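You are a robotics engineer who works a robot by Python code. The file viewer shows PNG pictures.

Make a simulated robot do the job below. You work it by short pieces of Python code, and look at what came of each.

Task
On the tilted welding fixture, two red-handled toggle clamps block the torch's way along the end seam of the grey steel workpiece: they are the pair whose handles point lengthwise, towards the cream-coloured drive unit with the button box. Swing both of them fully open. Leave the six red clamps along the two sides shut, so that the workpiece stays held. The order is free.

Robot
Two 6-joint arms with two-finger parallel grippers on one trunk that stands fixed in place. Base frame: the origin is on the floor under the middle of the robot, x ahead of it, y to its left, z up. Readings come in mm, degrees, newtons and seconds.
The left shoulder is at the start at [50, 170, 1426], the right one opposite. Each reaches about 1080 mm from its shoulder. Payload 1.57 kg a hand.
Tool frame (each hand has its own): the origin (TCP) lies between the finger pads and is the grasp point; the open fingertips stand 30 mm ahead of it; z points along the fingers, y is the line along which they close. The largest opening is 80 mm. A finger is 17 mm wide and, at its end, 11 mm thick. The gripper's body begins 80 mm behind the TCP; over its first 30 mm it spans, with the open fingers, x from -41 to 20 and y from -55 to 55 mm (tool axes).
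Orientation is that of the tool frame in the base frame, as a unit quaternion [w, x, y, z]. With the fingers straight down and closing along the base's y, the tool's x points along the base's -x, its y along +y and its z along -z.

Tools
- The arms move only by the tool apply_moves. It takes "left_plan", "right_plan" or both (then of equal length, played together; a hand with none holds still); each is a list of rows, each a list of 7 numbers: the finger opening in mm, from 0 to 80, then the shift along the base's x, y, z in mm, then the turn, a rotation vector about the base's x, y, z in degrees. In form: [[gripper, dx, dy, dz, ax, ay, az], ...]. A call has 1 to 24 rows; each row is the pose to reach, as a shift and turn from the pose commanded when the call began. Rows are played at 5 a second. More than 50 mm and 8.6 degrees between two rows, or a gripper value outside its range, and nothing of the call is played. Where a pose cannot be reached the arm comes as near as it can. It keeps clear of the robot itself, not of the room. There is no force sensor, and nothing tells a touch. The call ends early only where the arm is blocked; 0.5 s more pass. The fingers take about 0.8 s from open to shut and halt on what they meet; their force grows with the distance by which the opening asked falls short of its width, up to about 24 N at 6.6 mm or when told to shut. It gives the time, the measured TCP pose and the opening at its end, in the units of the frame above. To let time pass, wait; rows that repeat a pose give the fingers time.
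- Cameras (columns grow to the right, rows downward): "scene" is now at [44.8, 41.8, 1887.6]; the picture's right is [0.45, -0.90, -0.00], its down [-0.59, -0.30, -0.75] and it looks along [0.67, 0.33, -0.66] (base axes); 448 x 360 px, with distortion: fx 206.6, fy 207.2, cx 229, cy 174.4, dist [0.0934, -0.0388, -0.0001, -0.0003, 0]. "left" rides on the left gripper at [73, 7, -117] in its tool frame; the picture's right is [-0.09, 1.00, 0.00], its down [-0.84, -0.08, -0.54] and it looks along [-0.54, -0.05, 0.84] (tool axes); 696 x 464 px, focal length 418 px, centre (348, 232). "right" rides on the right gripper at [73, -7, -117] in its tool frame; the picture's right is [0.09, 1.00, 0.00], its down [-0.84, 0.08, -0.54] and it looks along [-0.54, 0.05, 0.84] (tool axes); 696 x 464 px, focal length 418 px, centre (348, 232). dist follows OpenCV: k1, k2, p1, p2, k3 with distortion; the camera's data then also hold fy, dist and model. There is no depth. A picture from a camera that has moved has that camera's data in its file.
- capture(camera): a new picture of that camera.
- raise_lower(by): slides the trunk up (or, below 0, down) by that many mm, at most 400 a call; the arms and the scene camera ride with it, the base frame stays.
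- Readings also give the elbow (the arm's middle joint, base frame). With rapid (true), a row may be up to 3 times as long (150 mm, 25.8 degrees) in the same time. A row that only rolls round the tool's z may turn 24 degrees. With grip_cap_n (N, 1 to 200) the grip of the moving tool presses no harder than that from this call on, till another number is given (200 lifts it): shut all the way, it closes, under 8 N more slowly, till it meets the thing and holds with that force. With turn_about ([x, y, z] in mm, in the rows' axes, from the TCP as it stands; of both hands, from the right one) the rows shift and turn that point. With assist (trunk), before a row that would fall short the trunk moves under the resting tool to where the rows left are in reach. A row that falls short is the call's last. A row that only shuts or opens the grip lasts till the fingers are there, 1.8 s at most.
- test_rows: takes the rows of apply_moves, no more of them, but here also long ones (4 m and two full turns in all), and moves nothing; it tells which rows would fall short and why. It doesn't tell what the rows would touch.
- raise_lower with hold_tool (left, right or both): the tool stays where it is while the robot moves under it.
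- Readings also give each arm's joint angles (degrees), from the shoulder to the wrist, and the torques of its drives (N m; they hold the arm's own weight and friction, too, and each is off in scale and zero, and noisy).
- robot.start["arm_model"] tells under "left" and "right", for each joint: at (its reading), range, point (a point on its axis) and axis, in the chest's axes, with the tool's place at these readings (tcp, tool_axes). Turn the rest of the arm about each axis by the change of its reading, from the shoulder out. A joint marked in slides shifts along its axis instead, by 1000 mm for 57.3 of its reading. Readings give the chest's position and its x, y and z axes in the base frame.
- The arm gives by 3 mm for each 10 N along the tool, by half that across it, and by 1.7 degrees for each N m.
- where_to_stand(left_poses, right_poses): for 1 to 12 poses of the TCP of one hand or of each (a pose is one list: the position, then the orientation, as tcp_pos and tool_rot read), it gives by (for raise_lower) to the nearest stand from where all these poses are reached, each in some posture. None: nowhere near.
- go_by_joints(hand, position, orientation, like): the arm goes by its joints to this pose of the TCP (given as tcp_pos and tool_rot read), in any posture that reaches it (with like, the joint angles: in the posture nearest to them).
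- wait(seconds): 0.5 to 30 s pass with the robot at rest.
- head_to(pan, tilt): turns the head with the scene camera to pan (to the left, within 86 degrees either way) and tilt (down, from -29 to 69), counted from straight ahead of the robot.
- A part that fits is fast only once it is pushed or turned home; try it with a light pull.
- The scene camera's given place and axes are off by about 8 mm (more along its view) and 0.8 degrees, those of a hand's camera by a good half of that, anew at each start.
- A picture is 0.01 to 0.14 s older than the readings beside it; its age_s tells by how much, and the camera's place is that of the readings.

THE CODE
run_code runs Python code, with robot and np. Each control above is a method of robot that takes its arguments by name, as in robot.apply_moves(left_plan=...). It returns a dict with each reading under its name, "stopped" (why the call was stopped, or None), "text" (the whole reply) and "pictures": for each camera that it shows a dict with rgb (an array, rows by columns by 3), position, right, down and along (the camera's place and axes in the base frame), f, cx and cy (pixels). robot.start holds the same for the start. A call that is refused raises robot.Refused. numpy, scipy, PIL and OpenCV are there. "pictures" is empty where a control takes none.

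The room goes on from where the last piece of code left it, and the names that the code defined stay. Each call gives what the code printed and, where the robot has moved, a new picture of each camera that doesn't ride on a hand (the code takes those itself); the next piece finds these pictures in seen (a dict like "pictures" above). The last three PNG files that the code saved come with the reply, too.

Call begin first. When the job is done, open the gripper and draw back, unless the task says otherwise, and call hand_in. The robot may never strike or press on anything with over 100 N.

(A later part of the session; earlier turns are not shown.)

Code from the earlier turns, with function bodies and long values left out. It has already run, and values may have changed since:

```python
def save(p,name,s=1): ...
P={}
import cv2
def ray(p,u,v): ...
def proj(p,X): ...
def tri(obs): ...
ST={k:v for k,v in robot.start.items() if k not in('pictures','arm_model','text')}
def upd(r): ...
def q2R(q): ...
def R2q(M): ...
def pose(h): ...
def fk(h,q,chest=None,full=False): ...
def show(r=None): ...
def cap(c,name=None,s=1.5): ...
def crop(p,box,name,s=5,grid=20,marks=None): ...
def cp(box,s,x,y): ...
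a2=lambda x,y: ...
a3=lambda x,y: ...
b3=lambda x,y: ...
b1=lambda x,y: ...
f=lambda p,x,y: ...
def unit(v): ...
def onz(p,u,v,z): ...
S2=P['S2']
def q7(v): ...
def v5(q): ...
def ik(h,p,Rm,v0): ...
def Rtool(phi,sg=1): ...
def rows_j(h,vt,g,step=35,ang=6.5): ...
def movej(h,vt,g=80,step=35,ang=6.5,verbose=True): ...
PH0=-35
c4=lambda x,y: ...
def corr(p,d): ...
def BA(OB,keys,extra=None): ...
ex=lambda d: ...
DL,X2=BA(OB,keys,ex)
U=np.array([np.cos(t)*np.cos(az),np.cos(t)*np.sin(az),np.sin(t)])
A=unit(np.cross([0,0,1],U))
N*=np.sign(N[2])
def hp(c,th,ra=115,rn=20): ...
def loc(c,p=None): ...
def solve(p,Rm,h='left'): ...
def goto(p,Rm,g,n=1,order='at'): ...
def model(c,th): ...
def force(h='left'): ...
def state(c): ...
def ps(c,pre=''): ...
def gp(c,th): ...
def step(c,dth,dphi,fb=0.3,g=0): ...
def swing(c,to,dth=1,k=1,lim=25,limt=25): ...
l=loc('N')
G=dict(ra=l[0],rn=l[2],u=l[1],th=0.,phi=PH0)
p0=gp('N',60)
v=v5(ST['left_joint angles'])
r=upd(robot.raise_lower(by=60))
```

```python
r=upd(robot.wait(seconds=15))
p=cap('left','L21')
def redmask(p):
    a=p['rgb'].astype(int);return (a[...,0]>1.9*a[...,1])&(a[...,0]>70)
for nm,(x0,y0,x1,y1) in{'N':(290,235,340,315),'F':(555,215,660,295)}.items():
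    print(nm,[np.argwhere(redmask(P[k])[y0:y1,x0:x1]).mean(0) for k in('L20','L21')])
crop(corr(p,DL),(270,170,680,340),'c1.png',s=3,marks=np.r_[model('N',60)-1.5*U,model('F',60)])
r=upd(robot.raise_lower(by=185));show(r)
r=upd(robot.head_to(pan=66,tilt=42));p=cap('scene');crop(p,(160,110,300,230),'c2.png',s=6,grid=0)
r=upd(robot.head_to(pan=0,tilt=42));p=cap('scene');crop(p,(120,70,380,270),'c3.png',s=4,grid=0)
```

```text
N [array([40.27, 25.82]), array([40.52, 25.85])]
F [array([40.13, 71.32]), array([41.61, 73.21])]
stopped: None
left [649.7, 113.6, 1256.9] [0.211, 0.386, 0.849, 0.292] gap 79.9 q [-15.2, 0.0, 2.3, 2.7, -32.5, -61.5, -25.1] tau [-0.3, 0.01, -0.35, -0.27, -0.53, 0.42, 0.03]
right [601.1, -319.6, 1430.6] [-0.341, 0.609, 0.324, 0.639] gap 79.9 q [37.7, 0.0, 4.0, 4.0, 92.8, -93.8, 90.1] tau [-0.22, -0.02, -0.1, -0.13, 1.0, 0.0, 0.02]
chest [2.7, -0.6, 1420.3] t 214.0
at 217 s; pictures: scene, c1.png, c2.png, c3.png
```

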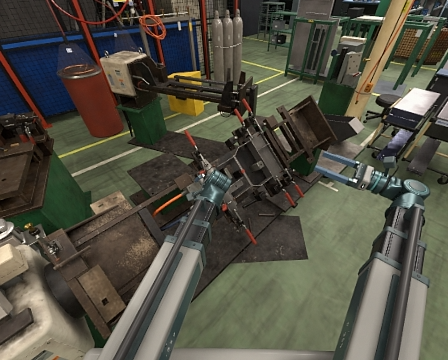

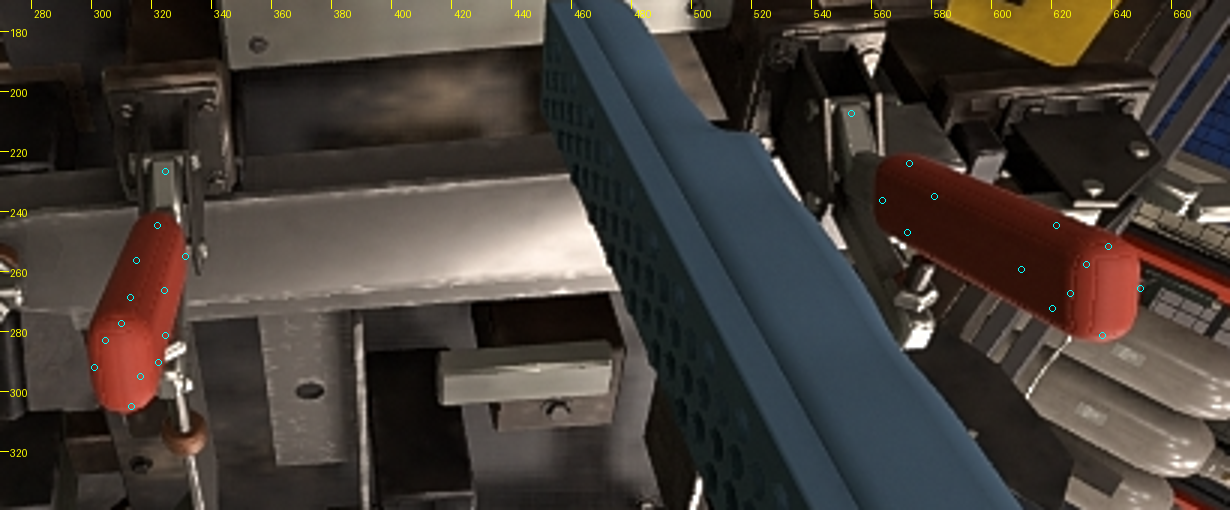

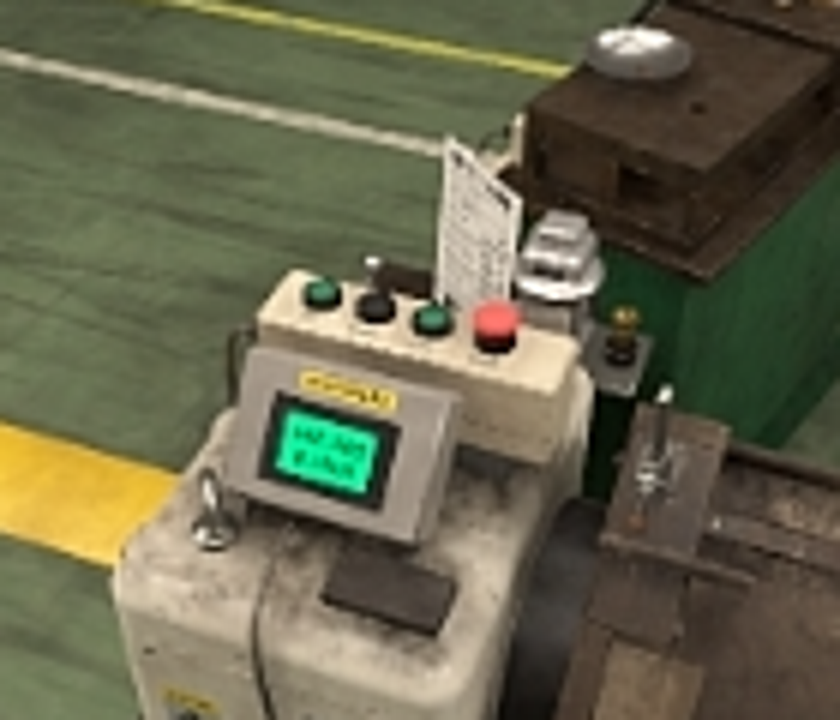

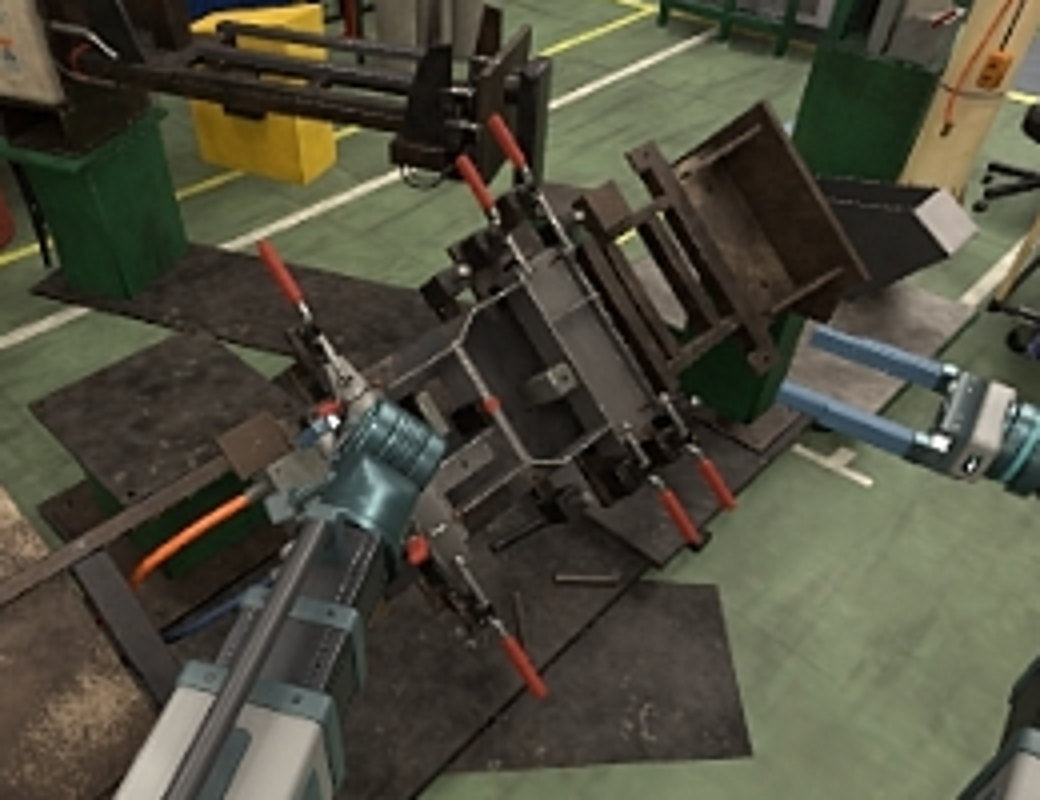

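```python
movej('left',[22,3,0,-90,-22],80)
tgt=onz(S2,415/2.5,353/2.5,1100);print(tgt)
p,Rm=pose('left');d=tgt-p;yaw=np.degrees(np.arctan2(d[1],d[0]));print(yaw)
movej('left',[22,3,45,-90,-22+yaw],80) if False else None
z=unit([np.cos(np.radians(yaw)),np.sin(np.radians(yaw)),-0.0]);x=np.array([0,0,1.]);Rt=np.stack([x,np.cross(z,x),z],1)
W=p-220*Rm[:,2]
for v0 in([22,3,-90,-90,90],[22,3,90,-90,-90],[22,3,-90,-90,-90],[22,3,90,-90,90]):print(ik('left',W+220*z,Rt,np.array(v0,float)))
r=upd(robot.head_to(pan=8,tilt=42));p=cap('scene');crop(p,(130,70,390,270),'c3.png',s=4,grid=0)
cap('right','R12')
```

```text
stopped: None
left [518.7, 357.4, 1202.8] [0.001, 0.001, 1.0, -0.001] gap 79.9 q [22.0, 0.0, 2.8, 3.2, 0.1, -89.9, -21.9] tau [-0.39, -0.02, -0.16, -0.14, -0.01, -0.1, 0.04]
right [600.6, -318.2, 1432.5] [-0.34, 0.61, 0.325, 0.638] gap 79.9 q [37.7, 0.0, 4.0, 4.0, 92.7, -93.8, 90.1] tau [-0.02, -0.03, -0.18, -0.25, 0.91, 0.06, 0.0]
chest [0.4, -0.4, 1423.3] t 220.1
[ 245.37  832.67 1100.  ]
119.90329099837882
(array([ 21.89,   3.04, -89.99, -98.02, 269.96]), np.float64(1421.6519525039048), np.float64(6.59383658785373e-11))
(array([ 21.89,   3.04, -89.99, -98.02, -90.04]), np.float64(1421.6519525038366), np.float64(2.2737367544323206e-13))
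(array([ 21.89,   3.04, -89.99, -98.02, -90.04]), np.float64(1421.6519525038361), np.float64(2.8421709430404007e-13))
(array([  21.9 ,    3.04,   90.01, -262.  ,   89.96]), np.float64(1421.5619662309896), np.float64(2.6716406864579767e-12))
at 221 s; pictures: scene, c3.png, R12.png
```

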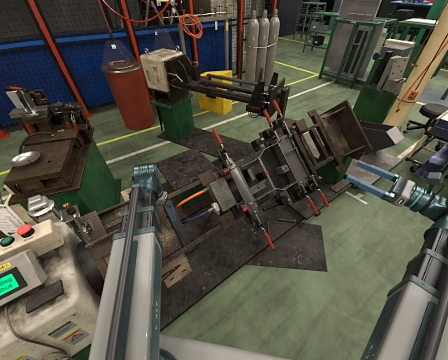

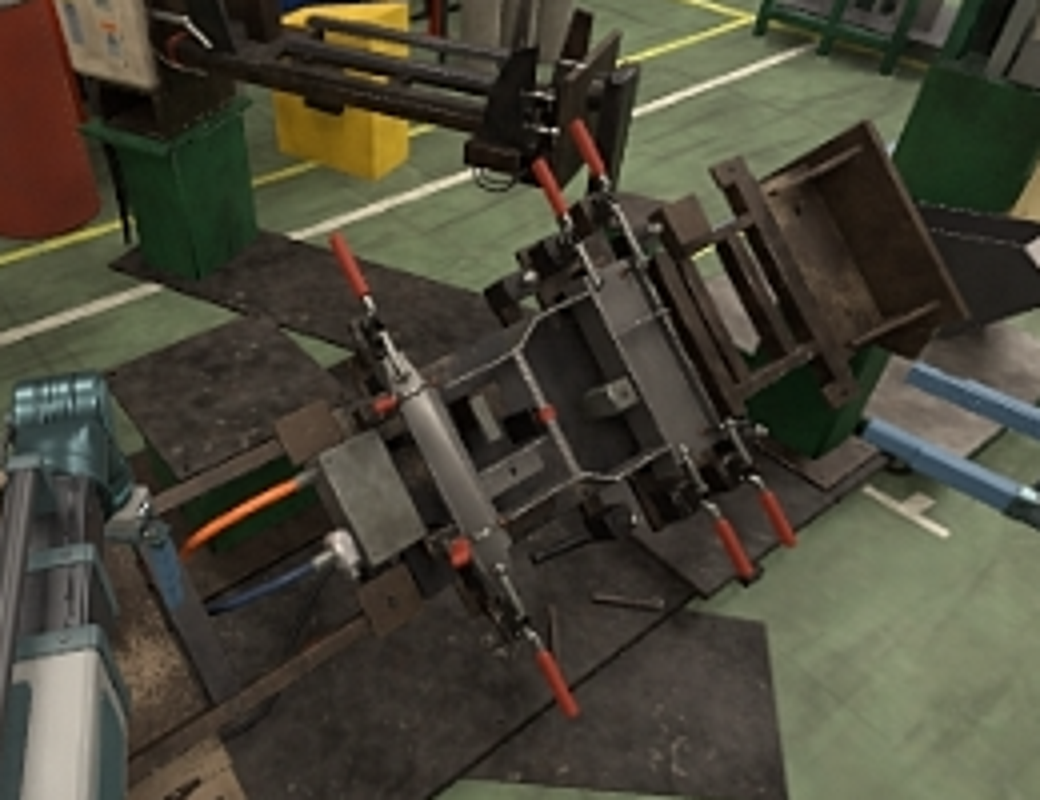

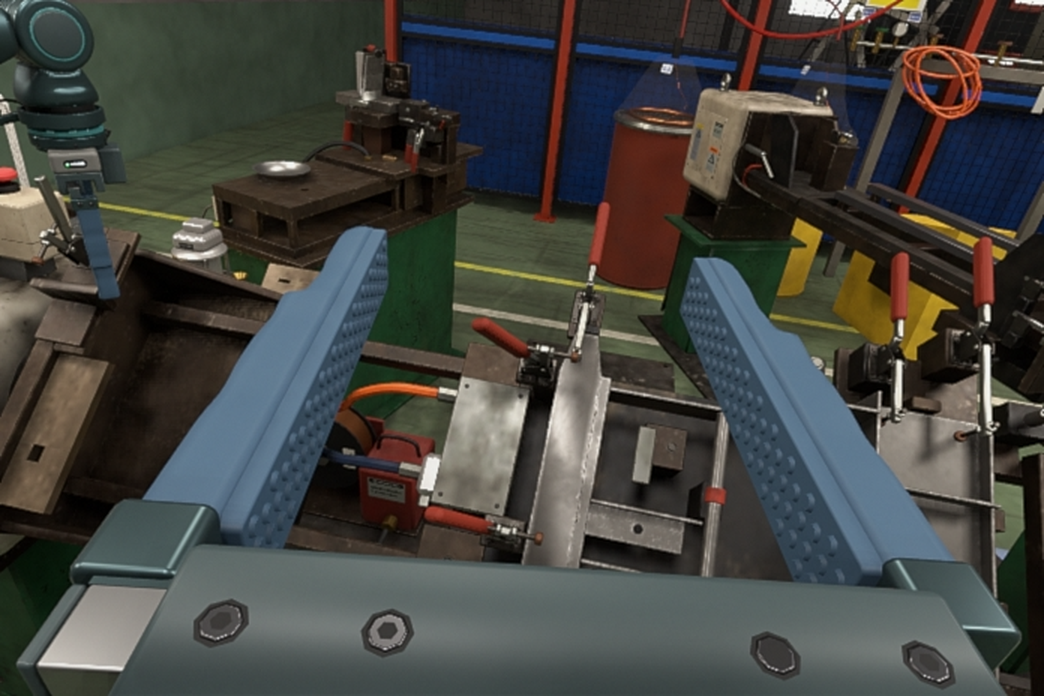

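```python
r=upd(robot.head_to(pan=18,tilt=40));p=cap('scene');crop(p,(10,210,110,290),'c2.png',s=9,grid=0)
```

```text
at 222 s; pictures: scene, c2.png
```

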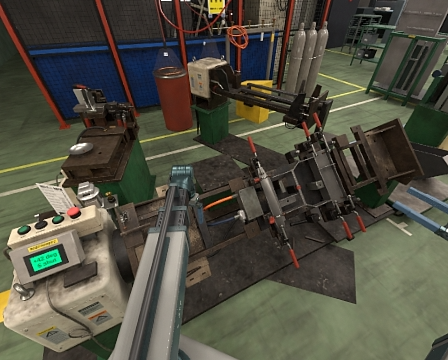

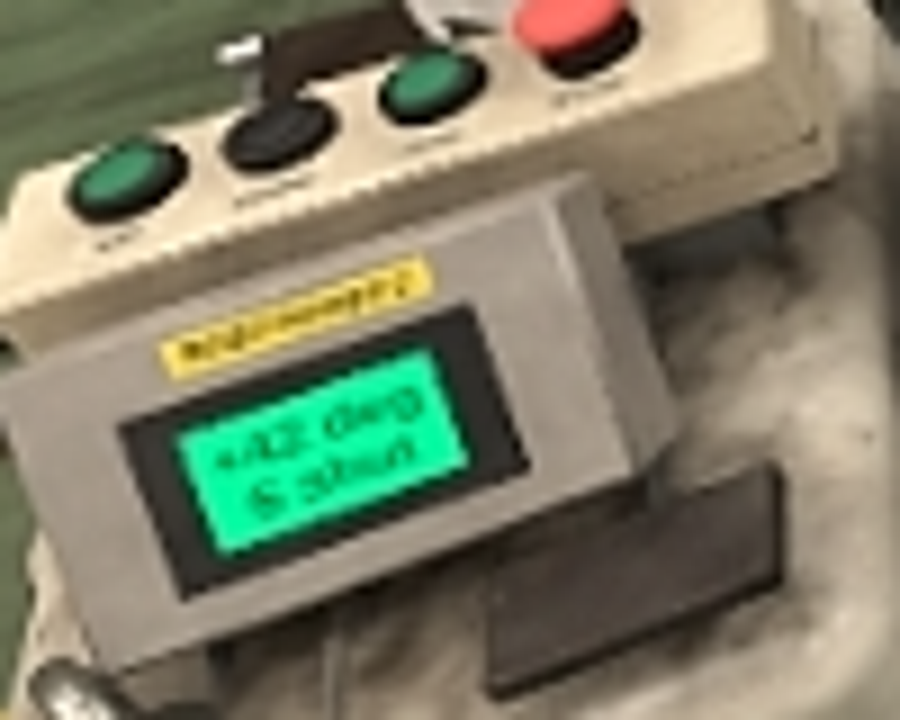

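```python
crop(P['scene'],(50,205,120,260),'c1.png',s=12,grid=0)
g=lambda p:cv2.cvtColor(p['rgb'],cv2.COLOR_RGB2GRAY)
a,b=g(P['R1']),g(P['R12'])
def shift(u,v,w=14):
    T=a[v-w:v+w,u-w:u+w];Sx=b[v-w-8:v+w+8,u-w-8:u+w+8]
    T=cv2.resize(T,None,fx=4,fy=4,interpolation=cv2.INTER_CUBIC);Sx=cv2.resize(Sx,None,fx=4,fy=4,interpolation=cv2.INTER_CUBIC)
    m=cv2.matchTemplate(Sx,T,cv2.TM_CCOEFF_NORMED);_,mx,_,l=cv2.minMaxLoc(m);return np.array(l)/4-8,round(mx,2)
for nm,u,v in(('far side handle',401,148),('far handle 2',598,180),('box screw',313,260),('hole',424,354),('bg base',190,112),('bg drive',478,100),('bg floor box',256,328),('drive unit',18,140)):
    try: print(nm,shift(u,v) if u>25 else shift(24,v))
    except Exception as e: print(nm,e)
for k in('scr3','scr1','F_spin'): print(k,proj(P['R12'],X2[k])-proj(P['R1'],X2[k]))
```

```text
far side handle (array([ 0.25, -2.5 ]), 0.99)
far handle 2 (array([ 1.75, -2.  ]), 0.97)
box screw (array([ 0.  , -2.25]), 0.99)
hole (array([ 0.  , -1.75]), 0.98)
bg base (array([-7.75, -4.75]), 0.32)
bg drive (array([ 0.5 , -2.25]), 0.97)
bg floor box (array([-5.5, -8. ]), 0.41)
drive unit (array([-1.75, -2.75]), 0.97)
scr3 [[ 0.93 -3.53]]
scr1 [[ 0.97 -3.6 ]]
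F_spin [[ 1.14 -3.67]]
at 222 s; pictures: c1.png
```

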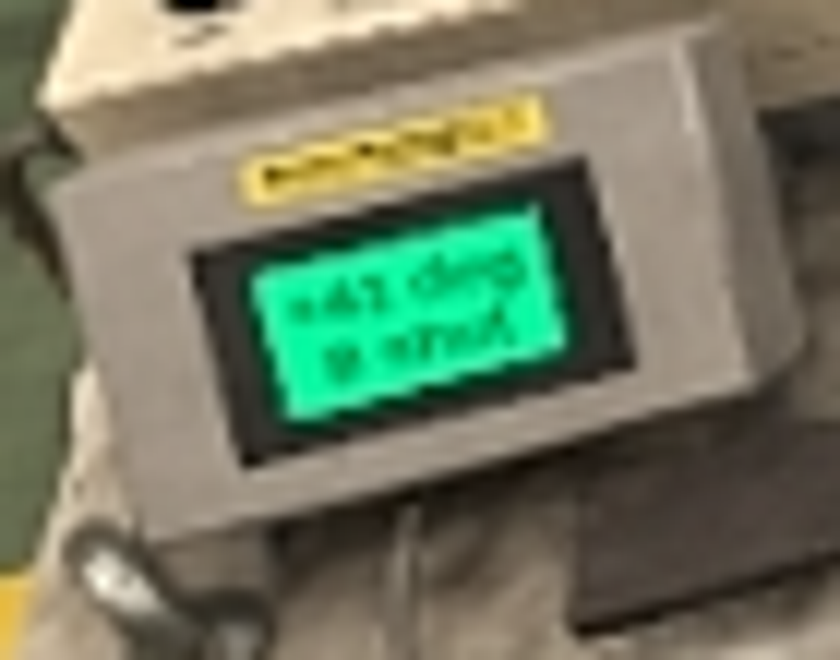

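Request:
hand_in()

```text
Handed in.
```

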